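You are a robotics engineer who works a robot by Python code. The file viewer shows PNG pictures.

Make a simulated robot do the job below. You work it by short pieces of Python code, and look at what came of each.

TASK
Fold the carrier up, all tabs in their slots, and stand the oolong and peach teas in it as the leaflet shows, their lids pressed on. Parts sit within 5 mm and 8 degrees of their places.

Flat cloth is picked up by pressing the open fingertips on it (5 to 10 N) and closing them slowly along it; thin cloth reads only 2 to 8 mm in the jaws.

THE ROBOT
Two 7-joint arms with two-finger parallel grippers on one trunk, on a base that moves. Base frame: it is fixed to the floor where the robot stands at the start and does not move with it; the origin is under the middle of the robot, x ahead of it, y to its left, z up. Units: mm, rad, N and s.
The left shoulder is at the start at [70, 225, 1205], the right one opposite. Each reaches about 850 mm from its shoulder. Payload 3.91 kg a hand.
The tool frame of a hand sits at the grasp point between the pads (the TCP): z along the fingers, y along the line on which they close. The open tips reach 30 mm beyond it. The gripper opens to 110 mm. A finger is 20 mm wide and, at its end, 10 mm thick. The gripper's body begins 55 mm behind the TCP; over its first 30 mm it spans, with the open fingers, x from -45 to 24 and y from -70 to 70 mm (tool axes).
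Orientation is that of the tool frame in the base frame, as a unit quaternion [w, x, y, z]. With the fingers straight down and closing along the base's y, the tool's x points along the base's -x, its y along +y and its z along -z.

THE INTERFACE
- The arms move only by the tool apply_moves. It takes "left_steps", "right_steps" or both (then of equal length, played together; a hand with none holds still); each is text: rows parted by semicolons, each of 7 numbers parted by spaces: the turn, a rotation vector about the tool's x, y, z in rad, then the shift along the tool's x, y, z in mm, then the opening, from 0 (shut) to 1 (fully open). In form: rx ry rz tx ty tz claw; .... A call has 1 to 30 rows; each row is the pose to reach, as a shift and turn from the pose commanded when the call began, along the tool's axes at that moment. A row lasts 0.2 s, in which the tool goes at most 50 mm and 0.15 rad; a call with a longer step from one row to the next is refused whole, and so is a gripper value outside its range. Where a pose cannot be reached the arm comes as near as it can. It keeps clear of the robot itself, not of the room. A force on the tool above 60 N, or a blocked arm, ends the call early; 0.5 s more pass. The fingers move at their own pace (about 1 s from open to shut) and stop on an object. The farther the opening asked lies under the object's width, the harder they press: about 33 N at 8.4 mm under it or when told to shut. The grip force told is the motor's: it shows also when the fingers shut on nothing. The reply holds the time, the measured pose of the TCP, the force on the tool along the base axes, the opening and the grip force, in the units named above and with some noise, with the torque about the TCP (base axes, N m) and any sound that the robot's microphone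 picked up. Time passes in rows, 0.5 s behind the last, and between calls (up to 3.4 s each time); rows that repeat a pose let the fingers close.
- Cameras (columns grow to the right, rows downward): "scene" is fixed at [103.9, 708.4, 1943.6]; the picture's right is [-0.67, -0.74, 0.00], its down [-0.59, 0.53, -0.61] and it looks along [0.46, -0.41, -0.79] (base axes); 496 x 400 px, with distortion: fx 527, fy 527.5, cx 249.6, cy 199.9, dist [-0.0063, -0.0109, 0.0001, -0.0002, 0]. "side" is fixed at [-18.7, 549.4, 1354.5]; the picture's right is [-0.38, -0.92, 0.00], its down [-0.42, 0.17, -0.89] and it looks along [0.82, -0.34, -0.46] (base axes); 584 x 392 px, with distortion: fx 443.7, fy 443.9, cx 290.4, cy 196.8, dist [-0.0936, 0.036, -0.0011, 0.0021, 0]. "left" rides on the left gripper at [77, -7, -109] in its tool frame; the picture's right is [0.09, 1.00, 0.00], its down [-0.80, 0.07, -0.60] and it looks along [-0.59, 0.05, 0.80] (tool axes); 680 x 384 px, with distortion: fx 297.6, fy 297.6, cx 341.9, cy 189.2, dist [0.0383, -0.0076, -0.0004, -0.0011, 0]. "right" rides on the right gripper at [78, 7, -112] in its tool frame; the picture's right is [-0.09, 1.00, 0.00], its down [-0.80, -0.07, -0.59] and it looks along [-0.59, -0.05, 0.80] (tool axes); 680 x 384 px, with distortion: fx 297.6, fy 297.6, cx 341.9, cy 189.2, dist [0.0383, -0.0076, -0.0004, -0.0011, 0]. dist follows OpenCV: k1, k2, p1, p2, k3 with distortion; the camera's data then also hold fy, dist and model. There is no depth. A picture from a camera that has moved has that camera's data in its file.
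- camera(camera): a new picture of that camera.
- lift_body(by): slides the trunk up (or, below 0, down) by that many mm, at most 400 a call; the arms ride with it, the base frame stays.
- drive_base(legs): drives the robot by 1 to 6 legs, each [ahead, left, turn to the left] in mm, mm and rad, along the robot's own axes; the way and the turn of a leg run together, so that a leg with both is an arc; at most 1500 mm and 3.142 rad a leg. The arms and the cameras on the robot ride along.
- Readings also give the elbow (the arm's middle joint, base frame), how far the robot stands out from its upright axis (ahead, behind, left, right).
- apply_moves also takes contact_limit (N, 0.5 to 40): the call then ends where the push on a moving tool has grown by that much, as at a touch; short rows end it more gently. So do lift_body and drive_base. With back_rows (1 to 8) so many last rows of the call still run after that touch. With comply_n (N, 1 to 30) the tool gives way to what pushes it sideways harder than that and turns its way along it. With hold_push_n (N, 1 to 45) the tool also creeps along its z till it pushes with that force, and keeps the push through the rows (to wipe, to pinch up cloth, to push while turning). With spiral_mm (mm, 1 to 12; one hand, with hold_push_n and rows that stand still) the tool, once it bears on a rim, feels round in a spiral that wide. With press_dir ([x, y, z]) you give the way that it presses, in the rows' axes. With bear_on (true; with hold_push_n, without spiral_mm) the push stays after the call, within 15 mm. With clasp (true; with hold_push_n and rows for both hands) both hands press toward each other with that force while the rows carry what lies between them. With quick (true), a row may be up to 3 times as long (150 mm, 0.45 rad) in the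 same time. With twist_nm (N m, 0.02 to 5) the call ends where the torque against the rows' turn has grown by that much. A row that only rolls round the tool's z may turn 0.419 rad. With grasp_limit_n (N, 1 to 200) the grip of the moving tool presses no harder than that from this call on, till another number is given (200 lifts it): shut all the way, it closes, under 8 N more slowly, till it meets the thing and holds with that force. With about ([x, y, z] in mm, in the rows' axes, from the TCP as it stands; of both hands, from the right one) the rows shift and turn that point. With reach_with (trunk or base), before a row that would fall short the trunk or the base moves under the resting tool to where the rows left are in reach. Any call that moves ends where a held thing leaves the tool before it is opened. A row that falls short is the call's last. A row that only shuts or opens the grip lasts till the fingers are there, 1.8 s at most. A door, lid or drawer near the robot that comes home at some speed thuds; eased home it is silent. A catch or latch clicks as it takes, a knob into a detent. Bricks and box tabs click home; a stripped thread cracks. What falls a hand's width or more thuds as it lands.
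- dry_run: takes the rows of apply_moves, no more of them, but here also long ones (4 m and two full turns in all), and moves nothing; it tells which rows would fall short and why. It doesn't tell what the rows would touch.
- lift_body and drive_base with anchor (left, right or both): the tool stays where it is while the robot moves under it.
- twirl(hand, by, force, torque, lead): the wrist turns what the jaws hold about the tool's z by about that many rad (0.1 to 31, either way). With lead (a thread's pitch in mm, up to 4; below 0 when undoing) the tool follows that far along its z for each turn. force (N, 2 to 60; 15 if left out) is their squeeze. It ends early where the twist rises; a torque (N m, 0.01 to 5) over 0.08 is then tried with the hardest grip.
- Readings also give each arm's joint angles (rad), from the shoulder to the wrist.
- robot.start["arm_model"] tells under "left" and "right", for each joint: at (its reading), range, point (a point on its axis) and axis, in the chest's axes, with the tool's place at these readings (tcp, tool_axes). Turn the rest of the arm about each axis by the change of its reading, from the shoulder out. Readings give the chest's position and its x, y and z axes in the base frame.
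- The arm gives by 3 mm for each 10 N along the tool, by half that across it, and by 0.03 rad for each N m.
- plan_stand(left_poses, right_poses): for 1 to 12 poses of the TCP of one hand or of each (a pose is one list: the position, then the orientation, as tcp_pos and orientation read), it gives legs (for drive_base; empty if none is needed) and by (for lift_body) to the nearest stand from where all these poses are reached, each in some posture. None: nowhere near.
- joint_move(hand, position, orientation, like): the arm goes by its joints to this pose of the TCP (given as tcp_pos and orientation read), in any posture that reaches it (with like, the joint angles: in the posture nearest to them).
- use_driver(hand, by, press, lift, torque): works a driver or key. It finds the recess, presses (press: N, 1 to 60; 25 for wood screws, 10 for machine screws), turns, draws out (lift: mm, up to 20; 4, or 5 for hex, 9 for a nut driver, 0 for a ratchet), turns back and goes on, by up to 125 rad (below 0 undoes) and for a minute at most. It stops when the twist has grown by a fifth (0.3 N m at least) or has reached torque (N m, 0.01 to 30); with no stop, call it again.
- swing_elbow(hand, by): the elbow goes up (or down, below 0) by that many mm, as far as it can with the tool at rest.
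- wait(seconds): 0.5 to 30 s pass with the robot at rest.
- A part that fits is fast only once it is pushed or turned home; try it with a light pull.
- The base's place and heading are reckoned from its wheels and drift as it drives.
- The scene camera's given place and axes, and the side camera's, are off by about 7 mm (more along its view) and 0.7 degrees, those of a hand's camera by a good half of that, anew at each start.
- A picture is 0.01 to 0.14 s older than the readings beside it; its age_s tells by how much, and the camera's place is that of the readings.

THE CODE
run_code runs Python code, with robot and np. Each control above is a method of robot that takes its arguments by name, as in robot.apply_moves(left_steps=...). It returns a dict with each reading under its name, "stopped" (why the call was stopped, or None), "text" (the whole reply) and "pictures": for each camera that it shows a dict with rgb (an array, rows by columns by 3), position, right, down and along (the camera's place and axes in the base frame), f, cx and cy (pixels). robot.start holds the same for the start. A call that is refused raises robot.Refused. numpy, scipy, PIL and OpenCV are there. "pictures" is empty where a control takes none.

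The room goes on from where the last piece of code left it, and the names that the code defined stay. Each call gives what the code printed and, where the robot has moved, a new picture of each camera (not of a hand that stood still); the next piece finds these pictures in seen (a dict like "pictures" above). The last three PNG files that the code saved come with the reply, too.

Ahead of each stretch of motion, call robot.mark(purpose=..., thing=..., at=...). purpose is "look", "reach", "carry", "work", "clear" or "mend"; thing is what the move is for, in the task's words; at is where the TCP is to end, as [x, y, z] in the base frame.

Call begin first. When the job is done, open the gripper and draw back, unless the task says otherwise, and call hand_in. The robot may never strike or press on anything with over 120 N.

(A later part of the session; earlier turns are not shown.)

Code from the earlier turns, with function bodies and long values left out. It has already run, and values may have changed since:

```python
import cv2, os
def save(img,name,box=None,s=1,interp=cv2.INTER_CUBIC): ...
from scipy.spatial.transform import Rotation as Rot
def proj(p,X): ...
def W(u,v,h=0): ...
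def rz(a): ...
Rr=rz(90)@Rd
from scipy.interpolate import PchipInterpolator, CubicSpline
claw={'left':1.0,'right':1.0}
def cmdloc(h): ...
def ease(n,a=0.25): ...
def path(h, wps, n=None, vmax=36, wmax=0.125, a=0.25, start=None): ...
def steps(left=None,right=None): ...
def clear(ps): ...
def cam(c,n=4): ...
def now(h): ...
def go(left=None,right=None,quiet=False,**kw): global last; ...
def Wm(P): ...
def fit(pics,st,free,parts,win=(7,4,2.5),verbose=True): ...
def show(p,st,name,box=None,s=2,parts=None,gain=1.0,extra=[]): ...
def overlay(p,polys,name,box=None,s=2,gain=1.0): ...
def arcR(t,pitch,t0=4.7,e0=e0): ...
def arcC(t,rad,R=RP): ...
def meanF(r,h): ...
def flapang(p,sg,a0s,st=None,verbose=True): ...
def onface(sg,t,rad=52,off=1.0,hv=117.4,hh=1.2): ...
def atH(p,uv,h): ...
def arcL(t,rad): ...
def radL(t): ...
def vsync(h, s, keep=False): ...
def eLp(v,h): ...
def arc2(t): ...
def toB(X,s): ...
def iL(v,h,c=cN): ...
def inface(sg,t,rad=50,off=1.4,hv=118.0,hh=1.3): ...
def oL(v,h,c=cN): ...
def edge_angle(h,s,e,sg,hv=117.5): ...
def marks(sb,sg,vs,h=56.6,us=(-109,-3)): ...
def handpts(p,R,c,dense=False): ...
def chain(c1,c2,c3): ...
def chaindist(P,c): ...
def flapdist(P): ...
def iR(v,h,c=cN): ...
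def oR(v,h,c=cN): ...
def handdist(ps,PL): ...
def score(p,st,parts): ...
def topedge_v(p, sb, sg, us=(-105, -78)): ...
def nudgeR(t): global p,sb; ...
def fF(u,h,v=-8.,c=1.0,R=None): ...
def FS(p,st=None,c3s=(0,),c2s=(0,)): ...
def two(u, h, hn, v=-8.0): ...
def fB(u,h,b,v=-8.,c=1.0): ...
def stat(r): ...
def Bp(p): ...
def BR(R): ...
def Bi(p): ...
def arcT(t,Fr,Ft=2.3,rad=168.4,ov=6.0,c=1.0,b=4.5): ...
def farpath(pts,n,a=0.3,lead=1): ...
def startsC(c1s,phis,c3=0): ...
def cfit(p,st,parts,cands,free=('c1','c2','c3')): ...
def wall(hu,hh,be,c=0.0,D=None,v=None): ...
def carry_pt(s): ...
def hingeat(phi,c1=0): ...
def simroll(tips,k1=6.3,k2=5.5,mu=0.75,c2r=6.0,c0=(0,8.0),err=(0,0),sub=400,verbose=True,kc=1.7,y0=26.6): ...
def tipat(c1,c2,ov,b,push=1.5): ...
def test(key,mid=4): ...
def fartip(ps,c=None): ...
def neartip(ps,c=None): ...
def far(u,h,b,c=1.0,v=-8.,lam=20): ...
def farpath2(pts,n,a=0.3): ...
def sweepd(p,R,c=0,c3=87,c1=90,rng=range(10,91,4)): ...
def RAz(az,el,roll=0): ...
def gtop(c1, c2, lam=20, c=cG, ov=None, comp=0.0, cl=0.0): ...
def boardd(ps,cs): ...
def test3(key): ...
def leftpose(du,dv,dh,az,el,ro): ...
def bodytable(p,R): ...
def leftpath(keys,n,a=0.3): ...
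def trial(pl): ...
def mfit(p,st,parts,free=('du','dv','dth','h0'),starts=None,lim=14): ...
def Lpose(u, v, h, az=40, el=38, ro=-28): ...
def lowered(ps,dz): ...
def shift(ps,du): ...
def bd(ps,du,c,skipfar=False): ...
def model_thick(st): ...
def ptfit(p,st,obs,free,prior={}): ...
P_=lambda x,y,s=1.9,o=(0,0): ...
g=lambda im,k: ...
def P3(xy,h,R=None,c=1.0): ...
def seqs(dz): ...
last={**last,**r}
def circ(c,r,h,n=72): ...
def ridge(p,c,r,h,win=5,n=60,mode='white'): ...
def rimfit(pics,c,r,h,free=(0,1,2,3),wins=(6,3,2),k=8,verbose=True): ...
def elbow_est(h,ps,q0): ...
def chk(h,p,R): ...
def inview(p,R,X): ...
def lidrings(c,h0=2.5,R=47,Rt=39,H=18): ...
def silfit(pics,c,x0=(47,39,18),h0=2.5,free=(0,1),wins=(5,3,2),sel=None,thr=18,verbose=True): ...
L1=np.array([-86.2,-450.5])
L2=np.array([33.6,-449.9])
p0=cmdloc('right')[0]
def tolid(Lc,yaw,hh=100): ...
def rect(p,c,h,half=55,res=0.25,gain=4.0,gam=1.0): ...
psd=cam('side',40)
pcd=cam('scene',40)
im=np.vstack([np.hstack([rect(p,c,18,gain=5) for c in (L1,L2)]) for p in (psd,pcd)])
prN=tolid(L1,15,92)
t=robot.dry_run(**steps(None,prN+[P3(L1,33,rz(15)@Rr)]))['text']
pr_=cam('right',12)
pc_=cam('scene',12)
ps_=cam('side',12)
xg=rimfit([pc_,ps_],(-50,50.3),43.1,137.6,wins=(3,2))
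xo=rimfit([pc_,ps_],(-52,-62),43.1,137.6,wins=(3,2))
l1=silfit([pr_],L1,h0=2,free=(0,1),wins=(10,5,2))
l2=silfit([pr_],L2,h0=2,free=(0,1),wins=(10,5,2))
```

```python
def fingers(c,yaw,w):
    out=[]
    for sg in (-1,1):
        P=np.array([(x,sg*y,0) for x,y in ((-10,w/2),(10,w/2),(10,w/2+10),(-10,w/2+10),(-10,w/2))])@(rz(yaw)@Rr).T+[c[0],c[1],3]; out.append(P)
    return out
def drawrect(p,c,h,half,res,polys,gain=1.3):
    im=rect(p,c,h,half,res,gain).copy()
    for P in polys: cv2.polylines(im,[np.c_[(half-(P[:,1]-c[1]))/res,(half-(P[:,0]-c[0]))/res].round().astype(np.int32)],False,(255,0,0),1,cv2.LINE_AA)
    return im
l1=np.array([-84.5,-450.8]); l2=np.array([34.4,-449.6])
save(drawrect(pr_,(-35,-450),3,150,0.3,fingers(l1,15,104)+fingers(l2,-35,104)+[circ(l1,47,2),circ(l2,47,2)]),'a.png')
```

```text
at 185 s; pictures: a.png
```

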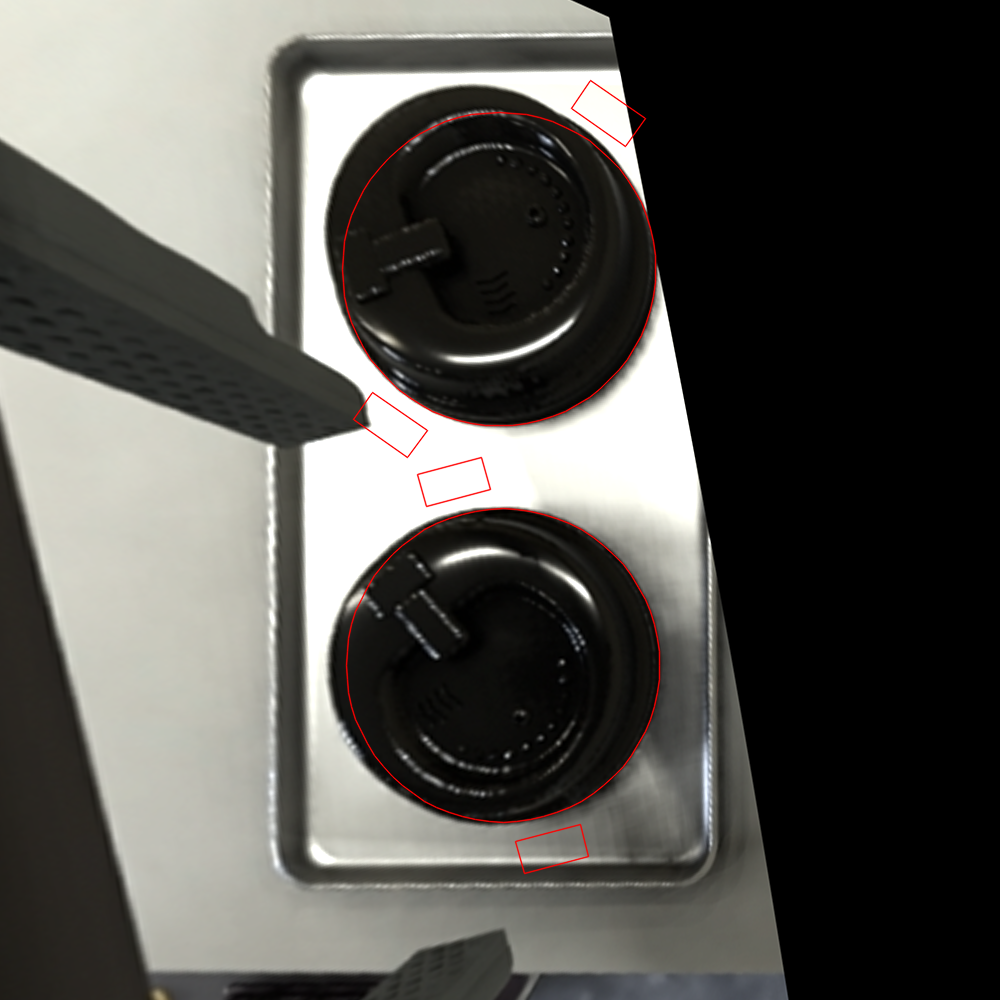

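```python
yaw1=39.0
tg=P3(l1+[0.7,1.6],31.2,rz(yaw1)@Rr,0.97)
prJ=path('right',[P3(l1+[0.7,1.6],52,rz(yaw1-3)@Rr,0.97),tg],n=6,a=0.35)
t=robot.dry_run(**steps(None,prJ))['text']; print(t); assert 'every' in t
r=go(right=prJ)
pr_=cam('right',8); pR,RR=now('right')
lx=silfit([pr_],l1,h0=2,free=(0,1),wins=(6,4,2))
overlay(pr_,lidrings(lx[:2],2),'b.png',(190,40,490,260),3.8,1.8)
print(pR[:2]-lx[:2])
```

```text
every row is in reach
t 186.3 stopped None
left tcp [-235.4   39.1   93.7] cmd [-232.   42.   92.] drot [-0.9   1.32 -0.01] F [ 0.8 -0.5  0. ] T [ 0.02 -0.01 -0.02] w 110.1 g 0.0 elbow [-234.  436.  307.] q [ 0.69  0.67 -2.2   2.31  0.91 -1.1  -2.14]
right tcp [ -86.1 -450.2   32.8] cmd [ -83.8 -449.2   31.2] drot [-0.06 -0.09 -0.32] F [-1.3  2.   5.8] T [-0.15  0.4  -0.08] w 109.5 g 0.0 elbow [-304. -479.  483.] q [ 1.47  1.39 -2.17  1.58 -0.87 -0.03 -0.48]
lid [ -88.  -450.3   47.    39.    18.     2. ] n 77 med 0.79
[1.85069355 0.0582169 ]
at 186 s; pictures: scene, right, side, b.png
```

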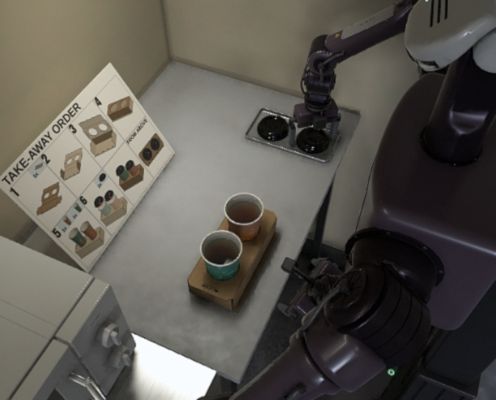

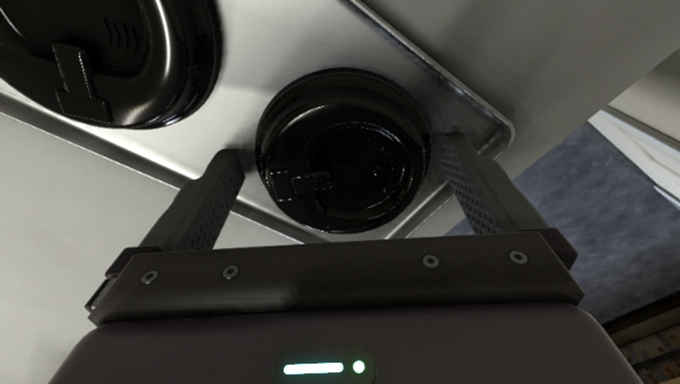

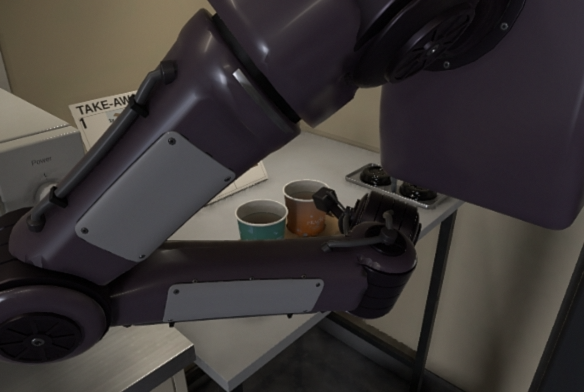

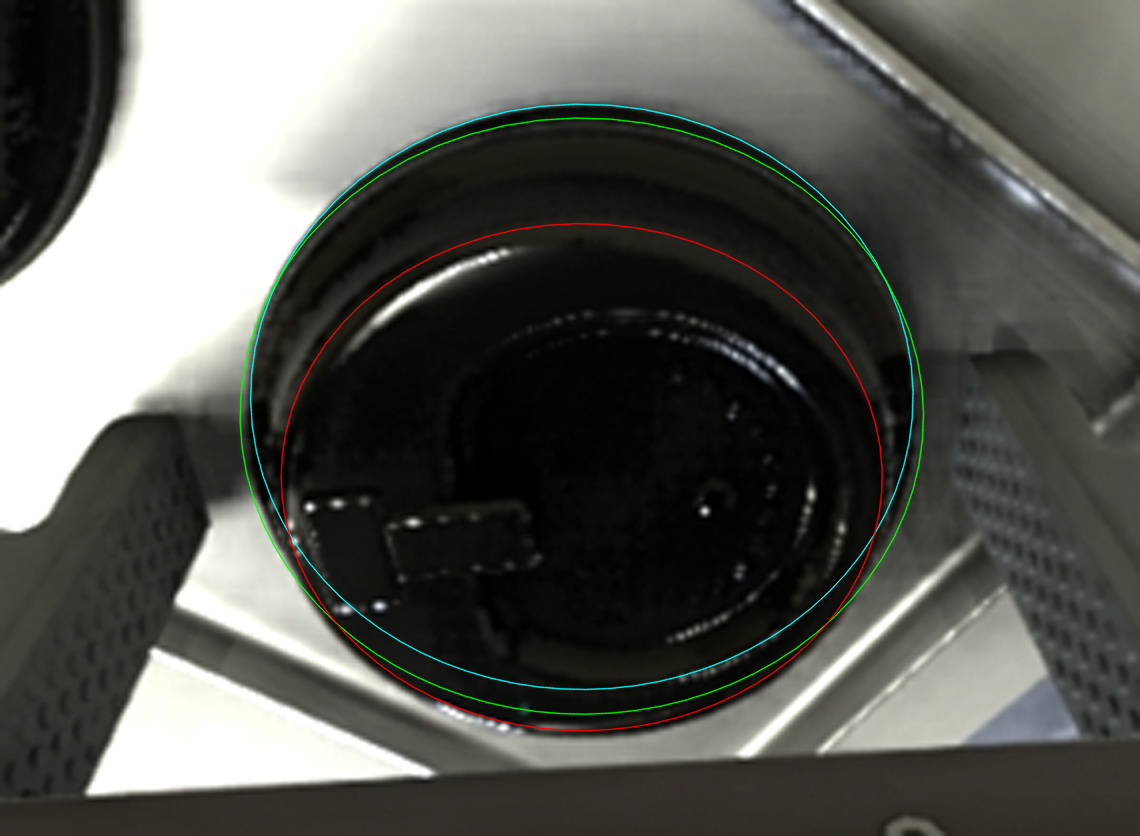

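```python
p0,R0=cmdloc('right'); tg=(p0+np.array([-0.7,0.5,1.6]),R0,0.0)
r=go(right=[tg]*3,grasp_limit_n=15)
pr_=cam('right',8); pR,RR=now('right'); pickL=pR.copy()
lx=silfit([pr_],pR[:2],h0=2,free=(0,1),wins=(6,4,2))
overlay(pr_,lidrings(pR[:2],2),'b.png',(190,40,490,260),3.8,1.8)
print((lx[:2]-pR[:2]), RR.T@np.r_[lx[:2]-pR[:2],0])
```

```text
t 187.4 stopped None
left tcp [-235.6   38.8   93.9] cmd [-232.   42.   92.] drot [-0.8   1.34  0.07] F [ 0.4 -0.9  0.3] T [ 0.02 -0.03 -0.01] w 110.1 g 0.0 elbow [-234.  436.  307.] q [ 0.69  0.67 -2.2   2.31  0.91 -1.09 -2.14]
right tcp [ -86.8 -450.3   33.1] cmd [ -84.5 -448.7   32.8] drot [ 0.06 -0.2  -0.08] F [-0.6  0.3  1.7] T [-0.05 -0.03 -0.01] w 96.3 g 13.3 elbow [-308. -479.  483.] q [ 1.47  1.39 -2.17  1.59 -0.87 -0.03 -0.48]
  > left_mean force: [-0.24, 0.0, -0.3]
  > right_mean force: [-0.04, 0.0, 1.21]
lid [ -87.3 -449.3   47.    39.    18.     2. ] n 79 med 0.83
[-0.51630551  1.06653031] [-1.15412538 -0.26842584 -0.000679  ]
at 187 s; pictures: scene, right, side, b.png
```

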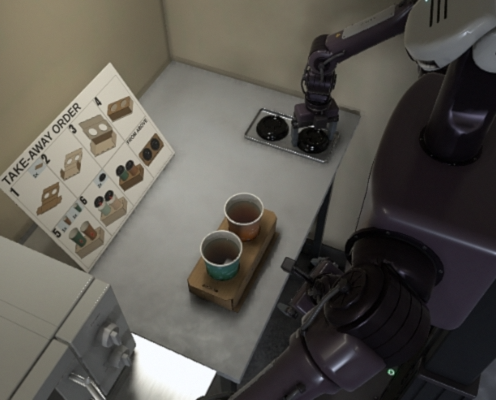

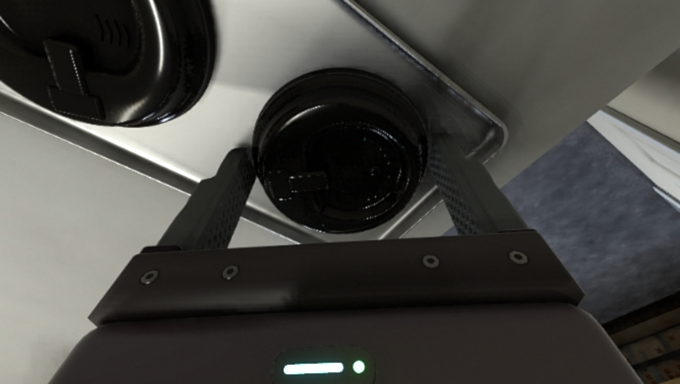

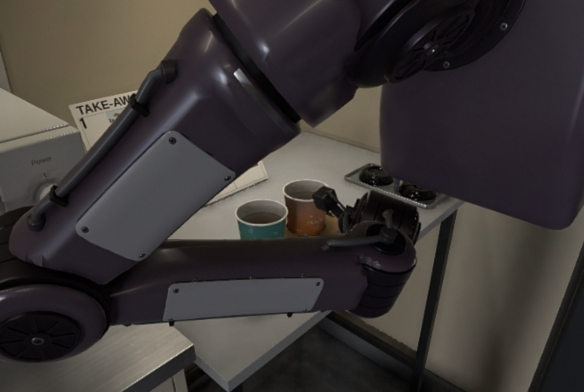

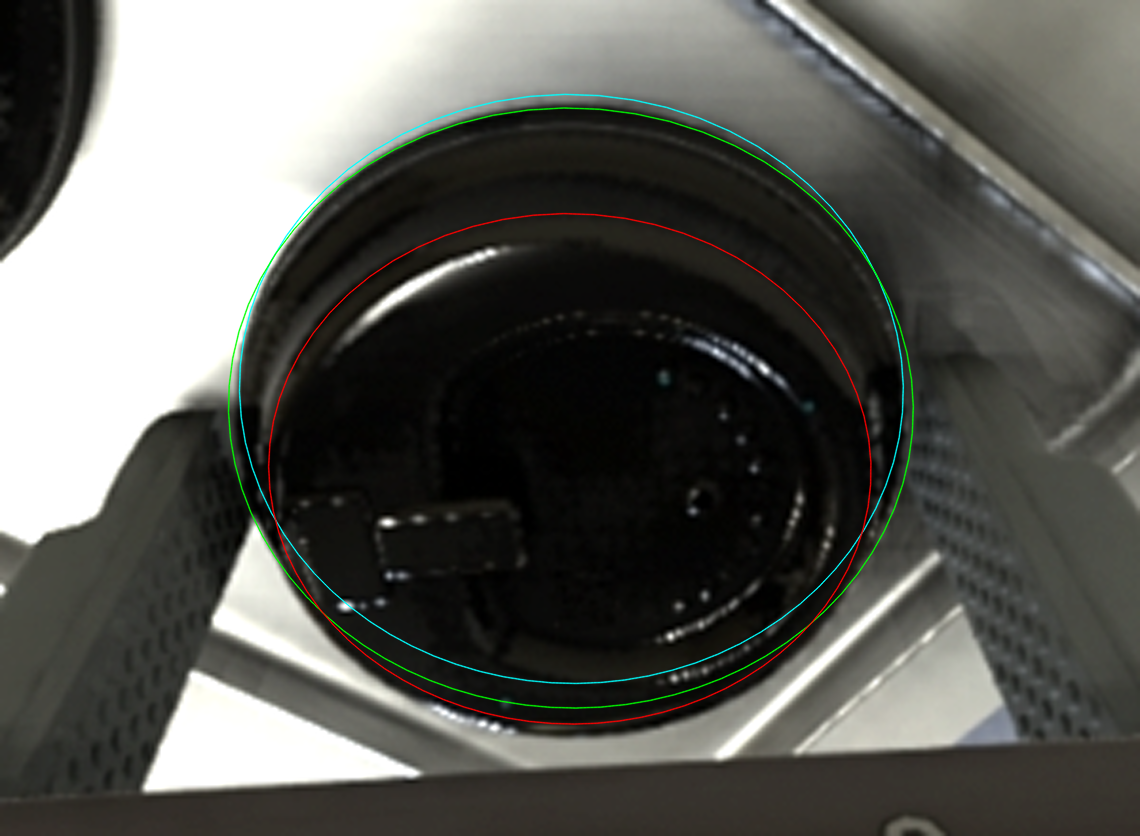

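```python
def carry(p0,y0,y1,cup,hh,n):
    wp=[(p0[:2]+[0,2],60,0.04),(p0[:2]+0.25*(cup-p0[:2]),165,0.34),(p0[:2]+0.62*(cup-p0[:2]),203,0.66),(cup+(p0[:2]-cup)/np.linalg.norm(p0[:2]-cup)*30,196,0.93),(cup,hh,1.0)]
    P=np.array([[*p0,0]]+[[*a,b,c] for a,b,c in wp]); d=np.r_[0,np.cumsum(np.maximum(np.linalg.norm(np.diff(P[:,:3],axis=0),axis=1)/40,np.abs(np.diff(P[:,3]))*np.radians(abs(y1-y0))/0.145))]
    Q=PchipInterpolator(d,P)(np.clip(ease(n,0.2)*d[-1],0,d[-1])); return [(q[:3],rz(y0+q[3]*(y1-y0))@Rr,0.0) for q in Q]
def maxstep(ps,h='right'):
    p,R=cmdloc(h); P=np.array([p]+[x[0] for x in ps]); Rs=Rot.from_matrix(np.array([R]+[x[1] for x in ps])); return np.linalg.norm(np.diff(P,axis=0),axis=1).max().round(1),(Rs[:-1].inv()*Rs[1:]).magnitude().max().round(3)
GC=np.array([-49.8,50.2]); p0=cmdloc('right')[0]
prL=carry(p0,yaw1,178.8,GC,183,24)
print(np.array([x[0] for x in prL]).round(0).tolist(),maxstep(prL),clear([(p,R,0.88) for p,R,c in prL[2:]]),handdist([(p,R,0.88) for p,R,c in prL],handpts(*now('left'),1.0)))
t=robot.dry_run(**steps(None,prL+[P3(GC,160,prL[-1][1],0)]))['text']; print(t); assert 'every' in t and maxstep(prL)[1]<0.149
robot.mark(purpose='carry',thing='lid for the oolong tea',at=[float(x) for x in W(GC[0],GC[1],165)])
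r=go(right=prL)
pr_=cam('right',10); pc_=cam('scene',12); ps_=cam('side',12); pR,RR=now('right')
lc=pR+RR@np.array([-1.2,0,30.8])
ex=[(circ(GC,43.3,138),(255,255,0))]+lidrings(lc[:2],lc[2])
overlay(pr_,ex,'b.png',(190,20,490,260),3.8,1.6)
overlay(ps_,ex,'a.png',(215,150,345,245),8,1.7)
```

```text
[[-85.0, -449.0, 37.0], [-85.0, -448.0, 48.0], [-84.0, -446.0, 64.0], [-84.0, -439.0, 82.0], [-83.0, -424.0, 103.0], [-82.0, -402.0, 124.0], [-80.0, -376.0, 141.0], [-78.0, -348.0, 155.0], [-76.0, -322.0, 166.0], [-74.0, -296.0, 175.0], [-72.0, -267.0, 183.0], [-70.0, -236.0, 191.0], [-68.0, -205.0, 197.0], [-65.0, -173.0, 201.0], [-63.0, -142.0, 203.0], [-61.0, -110.0, 203.0], [-59.0, -78.0, 202.0], [-56.0, -45.0, 201.0], [-54.0, -14.0, 199.0], [-52.0, 12.0, 197.0], [-51.0, 30.0, 194.0], [-50.0, 42.0, 188.0], [-50.0, 48.0, 184.0], [-50.0, 50.0, 183.0]] (np.float64(32.7), np.float64(0.127)) {'mw': 126, 'counter': 225, 'table': 37, 'leaflet': 285, 'wall': 67, 'green': 12, 'orange': 28} 68
every row is in reach
t 192.7 stopped None
left tcp [-234.8   41.2   94.7] cmd [-232.   42.   92.] drot [-0.94  1.33  0.08] F [ 0.1 -0.  -0.2] T [-0.01  0.03 -0.01] w 110.1 g 0.1 elbow [-236.  435.  308.] q [ 0.69  0.67 -2.2   2.3   0.9  -1.09 -2.13]
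right tcp [-51.6  51.3 184. ] cmd [-49.8  50.2 183. ] drot [-0.22 -0.38 -0.44] F [-0.9  0.1 -0.2] T [-0.01 -0.02  0.  ] w 96.2 g 12.7 elbow [ -83. -210.  563.] q [ 1.79  0.14 -1.99  1.8  -1.15  0.12 -1.48]
at 193 s; pictures: scene, right, side, b.png, a.png
```

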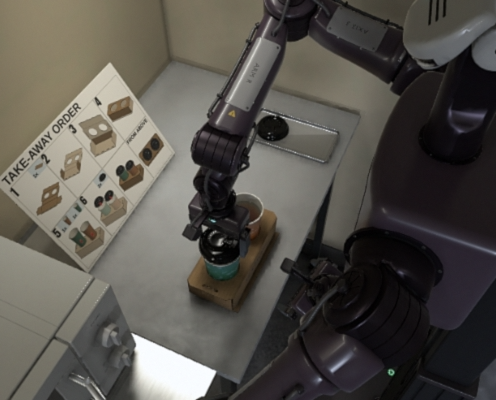

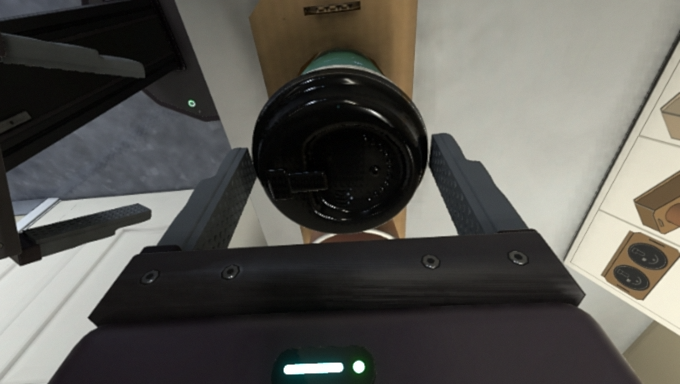

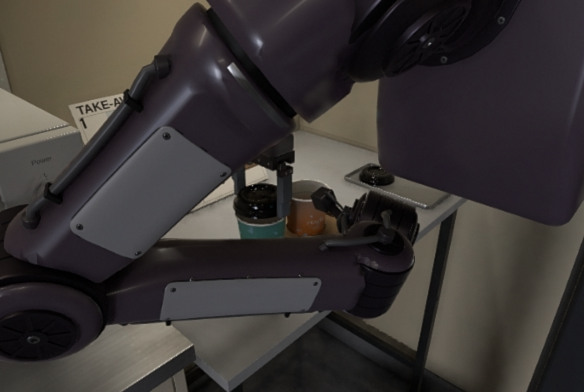

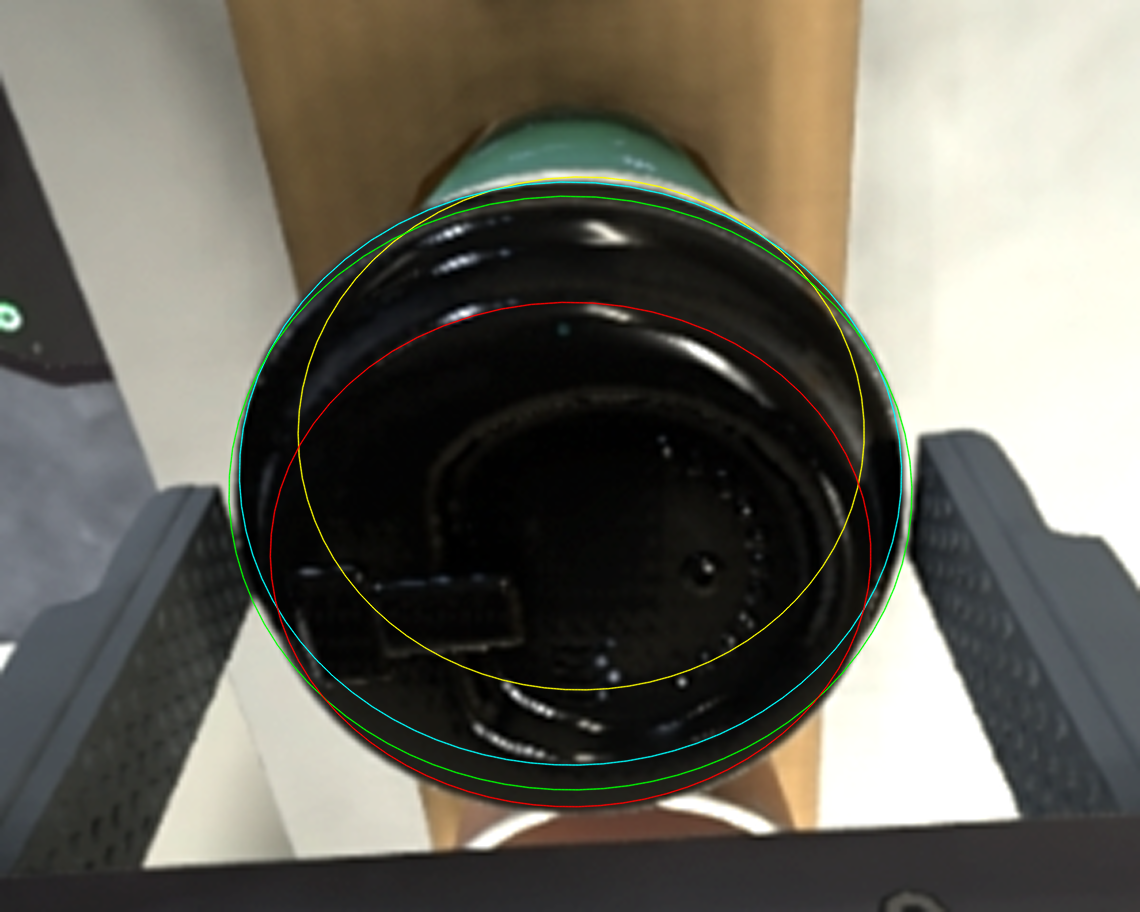

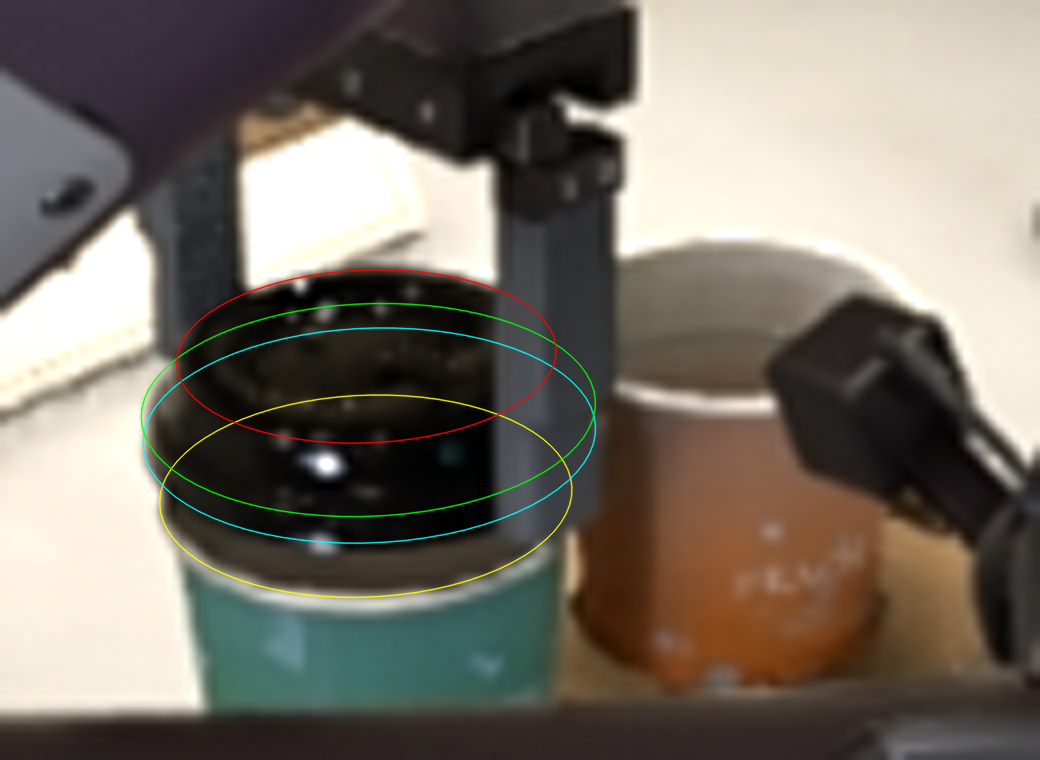

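```python
import inspect
print(now('right')); print(cmdloc('right')); print(claw)
print({k:(v if k not in('pictures','text') else None) for k,v in last.items()} if isinstance(last,dict) else last)
ps={c:cam(c,3) for c in ['scene','side','right']}
for c in ps: save(ps[c]['rgb'],c+'.png',None,2)
```

```text
(array([-51.56411276,  51.27077317, 183.96854698]), array([[ 0.02861062,  0.99956905,  0.00656798],
       [ 0.99958378, -0.02858548, -0.00388964],
       [-0.00370022,  0.00667653, -0.99997087]]))
(array([-49.8,  50.2, 183. ]), array([[ 0.02094242,  0.99978068,  0.        ],
       [ 0.99978068, -0.02094242,  0.        ],
       [ 0.        ,  0.        , -1.        ]]))
{'left': 1.0, 'right': 0.0}
{'stopped': None, 'text': None, 't': 192.7, 'left_tcp_pos': [432.4, 262.4, 943.5], 'left_orientation': [0.124, 0.946, 0.106, 0.279], 'left_wrist_force': [0.1, 0.0, -0.2], 'left_ft_torque': [-0.02, 0.02, -0.01], 'left_gripper_width': 110.1, 'left_grasp_force': 0.1, 'left_joint angles': [0.686, 0.667, -2.203, 2.302, 0.904, -1.087, -2.135], 'left_elbow': [269.2, 621.3, 1158.1], 'right_tcp_pos': [595.1, 347.3, 1033.7], 'right_orientation': [0.002, 0.553, 0.833, 0.001], 'right_wrist_force': [-0.8, -0.3, -0.2], 'right_ft_torque': [0.0, -0.02, 0.0], 'right_gripper_width': 96.2, 'right_grasp_force': 12.7, 'right_joint angles': [1.792, 0.14, -1.99, 1.796, -1.15, 0.12, -1.475], 'right_elbow': [674.1, 96.6, 1412.7], 'trunk travel left (down, up)': [-849.0, 91.0], 'robot x, y, heading': [236.8, 173.4, 0.429], 'stands out': [460.0, 265.0, 476.0, 313.0], 'chest position': [243.6, 172.8, 1356.1], 'chest axes': [[0.9094, 0.4159, -0.0032], [-0.4159, 0.9094, -0.0007], [0.0026, 0.002, 1.0]], 'pictures': None, "left joints allow a turn about the tool's z of": [1.571, -6.109], "right joints allow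 a turn about the tool's z of": [4.538, -1.92], 'left_mean force': [-0.24, 0.0, -0.3], 'left_still pressing with': 25, 'right_mean force': [-0.04, 0.0, 1.21], 'stopped in row 4 (right hand)': "the force on the tool changed by as much as was asked; the commanded pose now lies on the row's line, as far along as the tool got", 'right_still pressing with': 15, 'stopped in row 6 (left hand)': "the force on the tool changed by as much as was asked; the commanded pose now lies on the row's line, as far along as the tool got", 'stopped in row 7 (right hand)': "the force on the tool changed by as much as was asked; the commanded pose now lies on the row's line, as far along as the tool got", 'heard': 'click, click, click, click'}
at 193 s; pictures: scene.png, side.png, right.png
```

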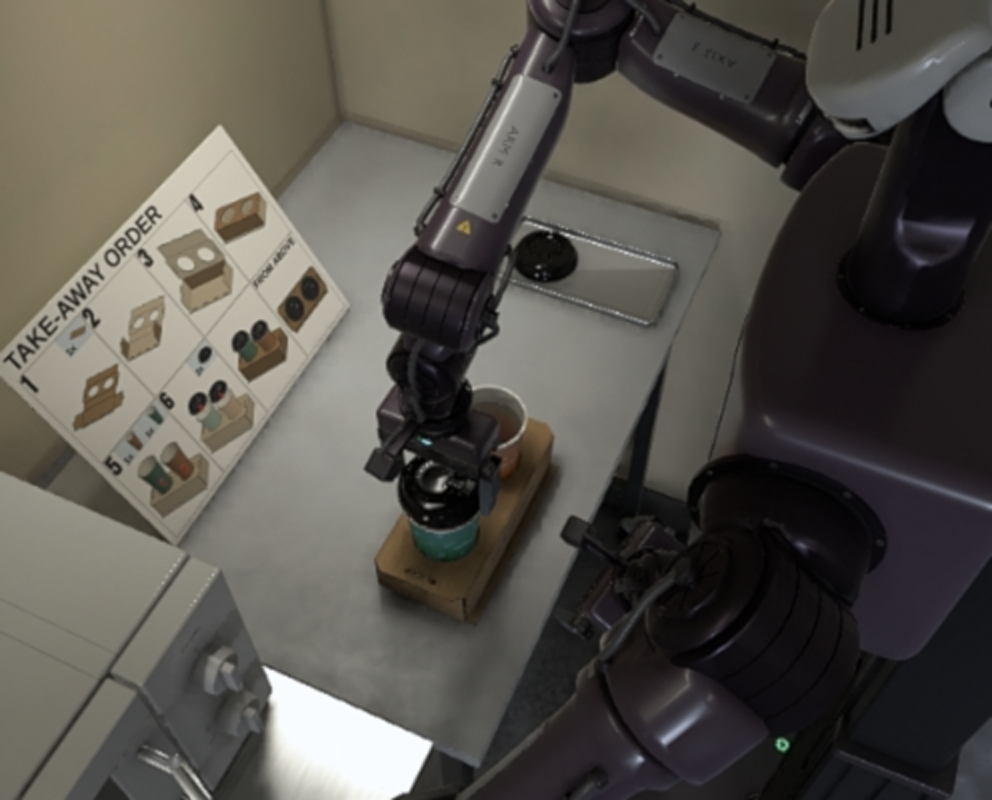

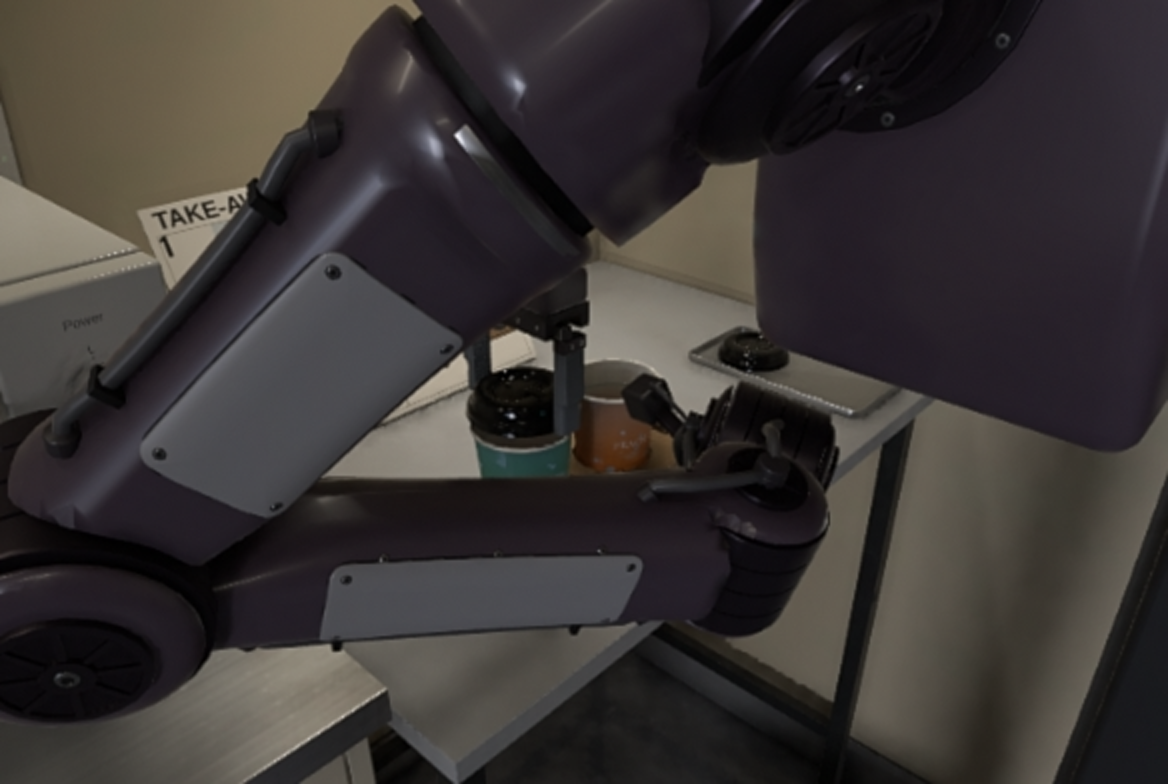

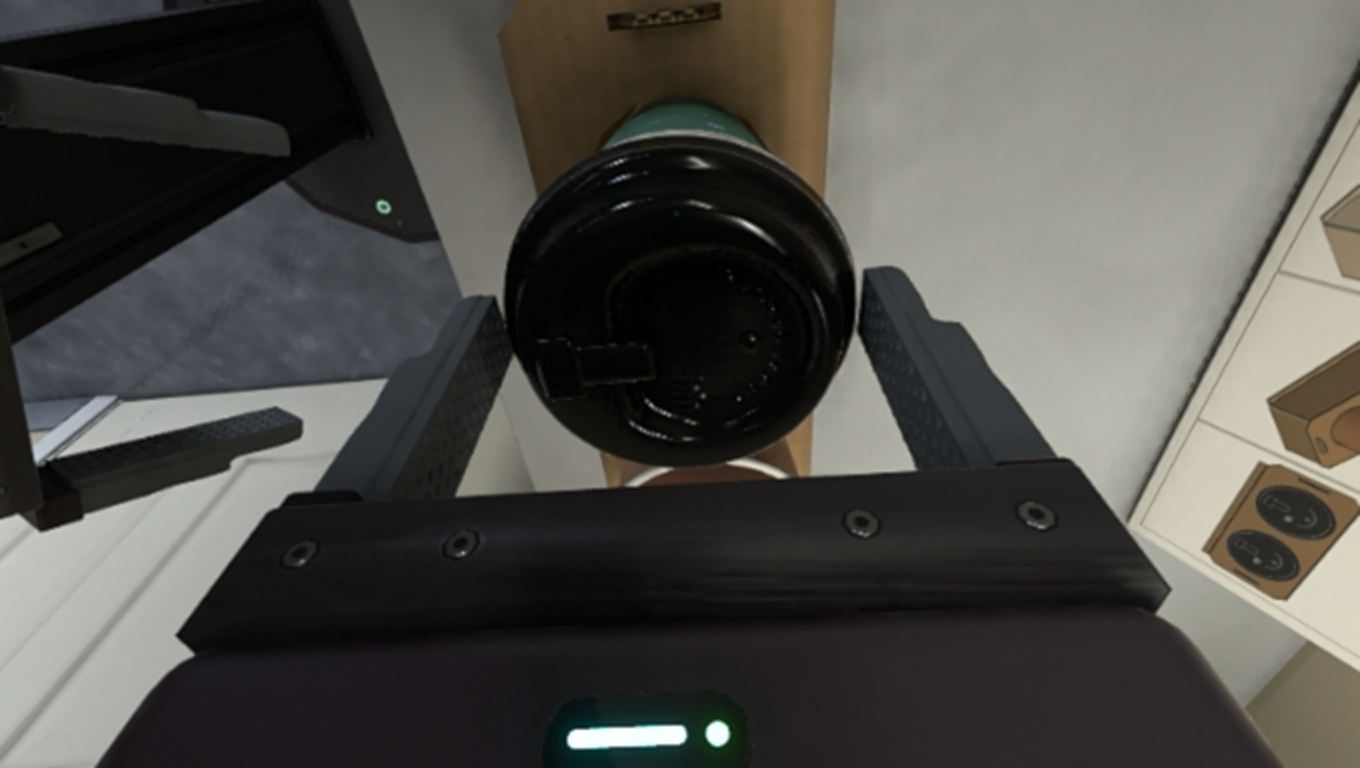

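```python
R1=rz(178.8)@Rr
robot.mark(purpose="carry",thing="lid for the oolong tea",at=[float(x) for x in W(-49.6,50.2,166)])
ps=path('right',[P3((-49.6,50.2),164,R1,0.0)],n=8)
print(ps[0],ps[-1])
go(right=ps,contact_limit=4)
print(now('right')[0],cmdloc('right')[0])
```

```text
(array([-49.79166667,  50.2       , 182.20833333]), array([[ 0.02094242,  0.99978068,  0.        ],
       [ 0.99978068, -0.02094242,  0.        ],
       [ 0.        ,  0.        , -1.        ]]), np.float64(0.0)) (array([-49.6,  50.2, 164. ]), array([[ 0.02094242,  0.99978068,  0.        ],
       [ 0.99978068, -0.02094242,  0.        ],
       [ 0.        ,  0.        , -1.        ]]), np.float64(0.0))
t 195.4 stopped None
left tcp [-234.7   41.5   94.7] cmd [-232.   42.   92.] drot [-0.95  1.33  0.08] F [0.5 0.2 0.3] T [-0.   -0.05 -0.01] w 110.1 g 0.0 elbow [-237.  433.  308.] q [ 0.69  0.67 -2.2   2.3   0.9  -1.09 -2.13]
right tcp [-49.7  50.2 165.9] cmd [-49.6  50.2 164. ] drot [-0.15 -0.34 -0.28] F [-0.7  1.4  0.3] T [0.04 0.01 0.01] w 96.2 g 12.8 elbow [ -84. -210.  554.] q [ 1.76  0.13 -2.02  1.78 -1.12  0.09 -1.49]
[-49.67288808  50.15625637 165.87849666] [-49.6  50.2 164. ]
at 195 s; pictures: scene, right, side
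```

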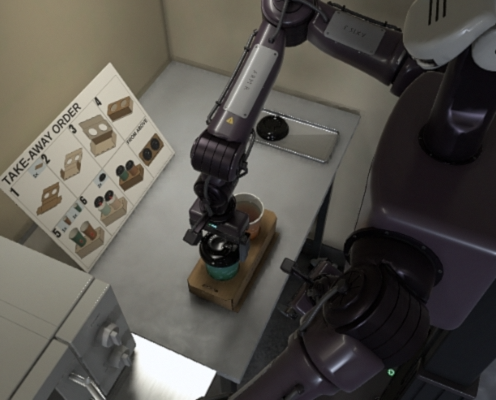

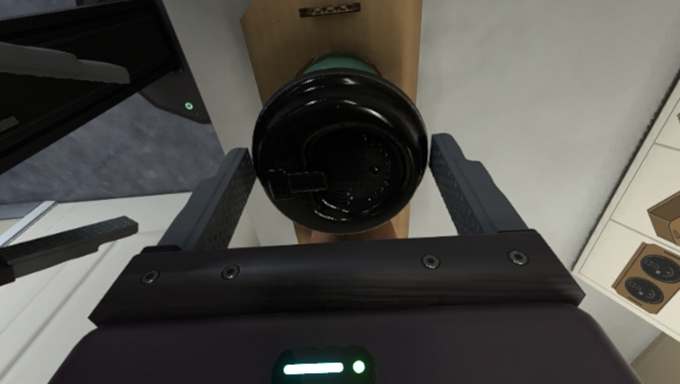

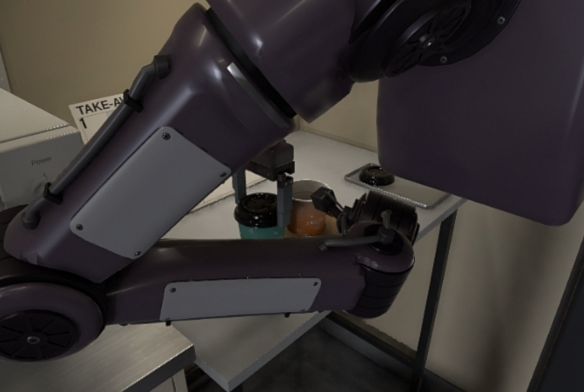

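```python
robot.mark(purpose="work",thing="press the lid onto the oolong tea",at=[float(x) for x in W(-49.6,50.2,162)])
ps=[P3((-49.6,50.2),164-1.25*(i+1),R1,0.0) for i in range(10)]
last['heard']=None
go(right=ps,contact_limit=20)
print(now('right')[0],cmdloc('right')[0],last['heard'])
```

```text
t 197.7 stopped None
left tcp [-235.7   41.2   93.7] cmd [-232.   42.   92.] drot [-0.97  1.35  0.09] F [-0.1 -0.4  1.1] T [-0.01  0.01  0.01] w 110.1 g 0.0 elbow [-233.  436.  307.] q [ 0.69  0.67 -2.2   2.3   0.9  -1.09 -2.13]
right tcp [-50.3  51.6 159.2] cmd [-49.6  50.2 151.5] drot [-0.13 -0.5  -0.57] F [ 0.3  1.7 16.4] T [ 0.    0.03 -0.02] w 96.5 g 13.4 elbow [ -80. -207.  549.] q [ 1.74  0.13 -2.03  1.76 -1.11  0.08 -1.5 ]
  > heard: snap
[-50.33647823  51.60185177 159.22687104] [-49.6  50.2 151.5] snap
at 198 s; pictures: scene, right, side
```

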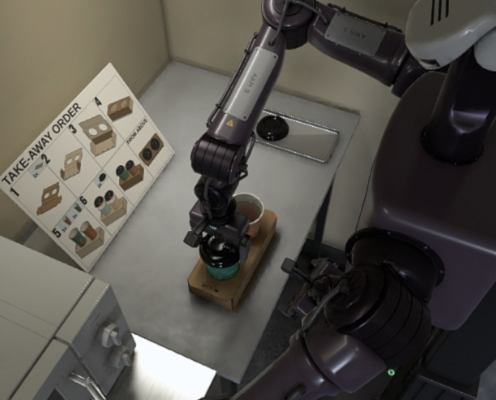

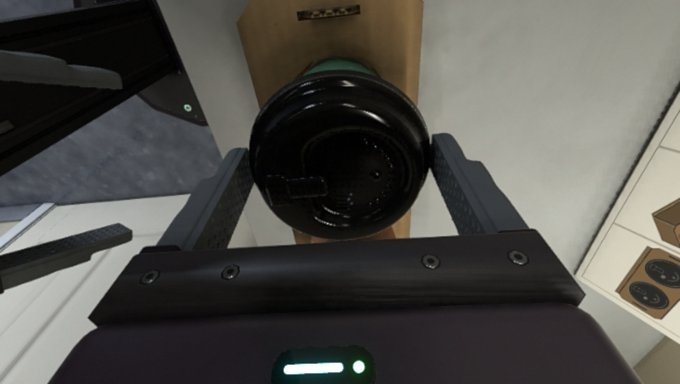

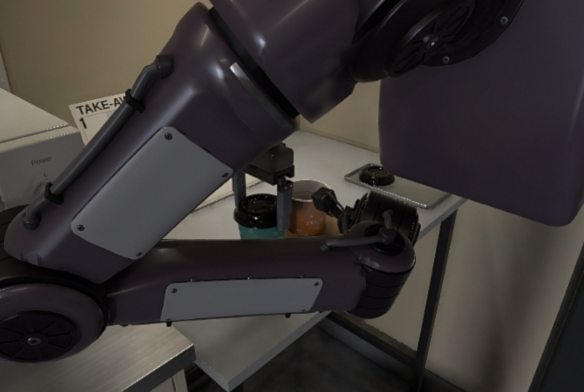

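```python
ps_={c:cam(c,5) for c in ['scene','side','right']}
save(g(ps_['side']['rgb'],2.0),'side.png',(215,160,345,250),8)
save(g(ps_['scene']['rgb'],1.6),'scene.png',(175,185,285,315),7)
save(g(ps_['right']['rgb'],1.5),'right.png',(200,20,480,260),4)
```

```text
at 198 s; pictures: side.png, scene.png, right.png
```

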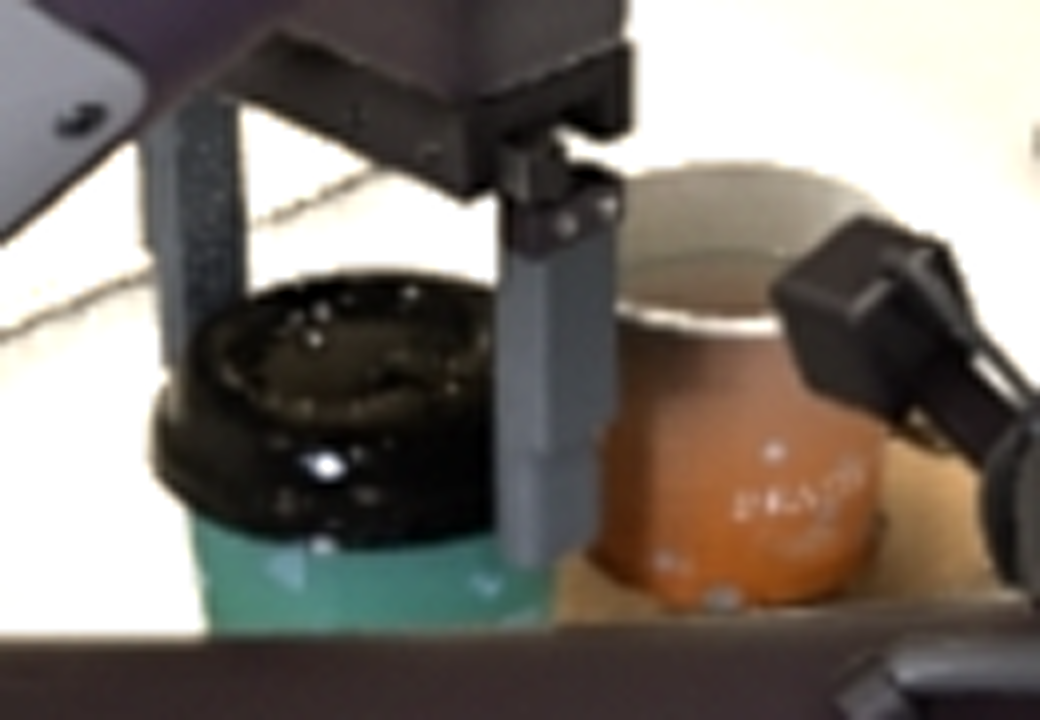

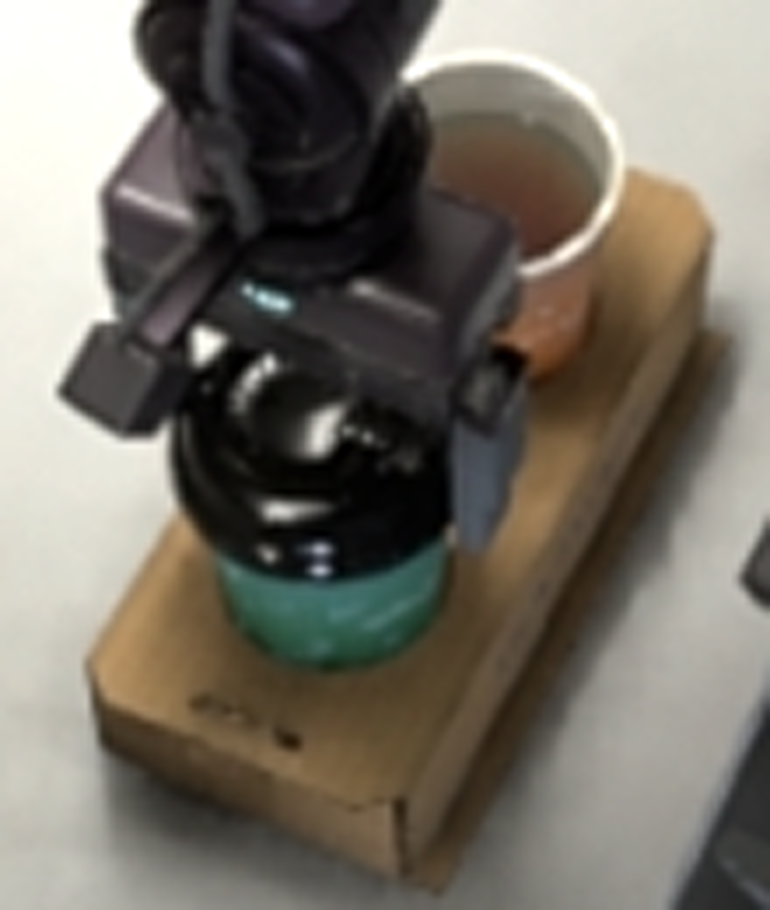

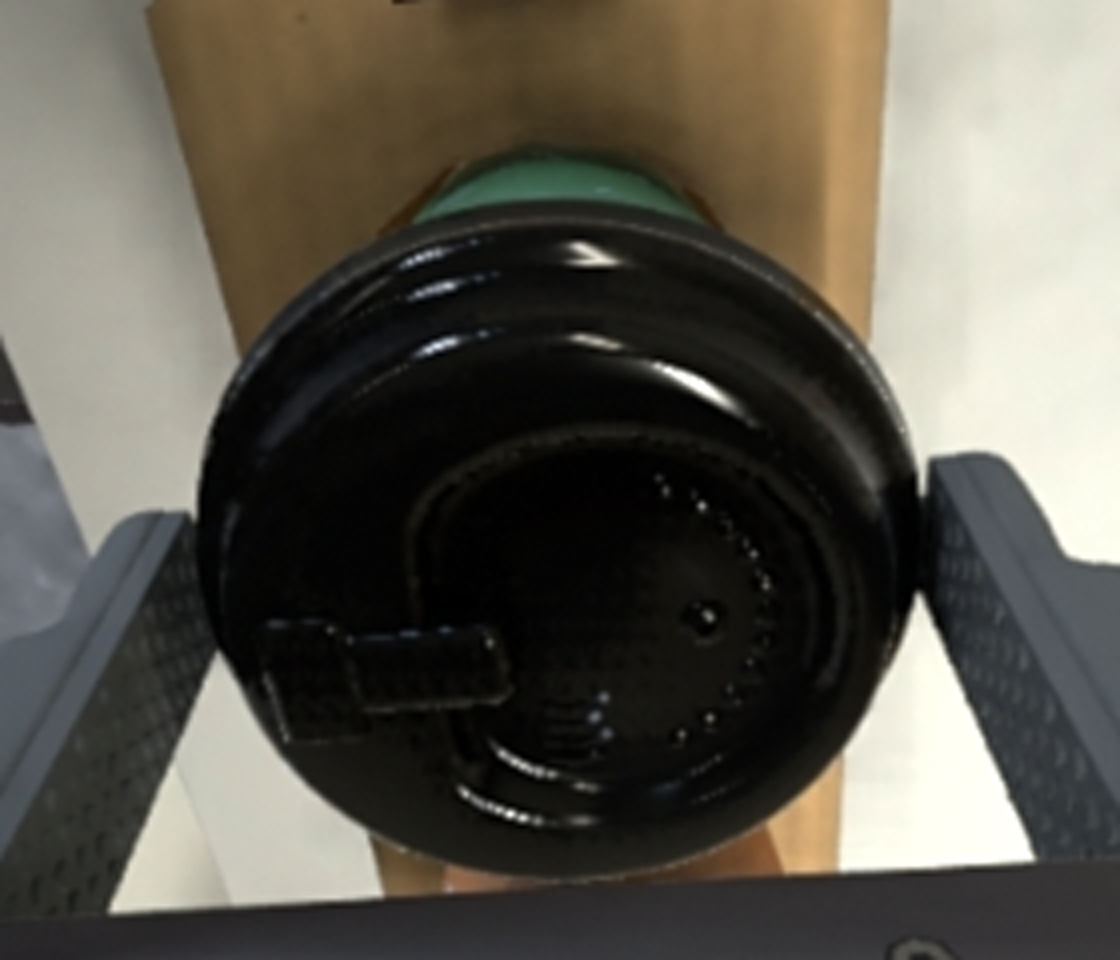

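```python
robot.mark(purpose="work",thing="lid on the oolong tea: light pull to check it holds",at=[float(x) for x in W(-49.6,50.2,161.5)])
ps=[P3((-49.6,50.2),h_,R1,0.0) for h_ in (155,158,159.6,159.6,159.6)]
last['heard']=None
go(right=ps)
print(now('right')[0],cmdloc('right')[0],last['heard'],last.get('right_mean force'))
```

```text
t 198.8 stopped None
left tcp [-234.4   40.1   93.2] cmd [-232.   42.   92.] drot [-0.97  1.44  0.08] F [0. 0. 1.] T [-0.03  0.01 -0.02] w 110.1 g 0.0 elbow [-234.  434.  310.] q [ 0.69  0.67 -2.2   2.3   0.91 -1.09 -2.14]
right tcp [-50.7  47.8 158.3] cmd [-49.6  50.2 159.6] drot [-0.36 -0.29 -0.3 ] F [-0.8 -0.3 -4. ] T [ 0.01 -0.    0.03] w 96.3 g 12.7 elbow [ -80. -211.  549.] q [ 1.74  0.13 -2.03  1.77 -1.12  0.08 -1.49]
  > left_mean force: [-0.15, -0.05, 0.37]
  > right_mean force: [0.23, -0.08, -3.8]
[-50.65249095  47.8429528  158.26692029] [-49.6  50.2 159.6] None [0.23, -0.08, -3.8]
at 199 s; pictures: scene, side
```

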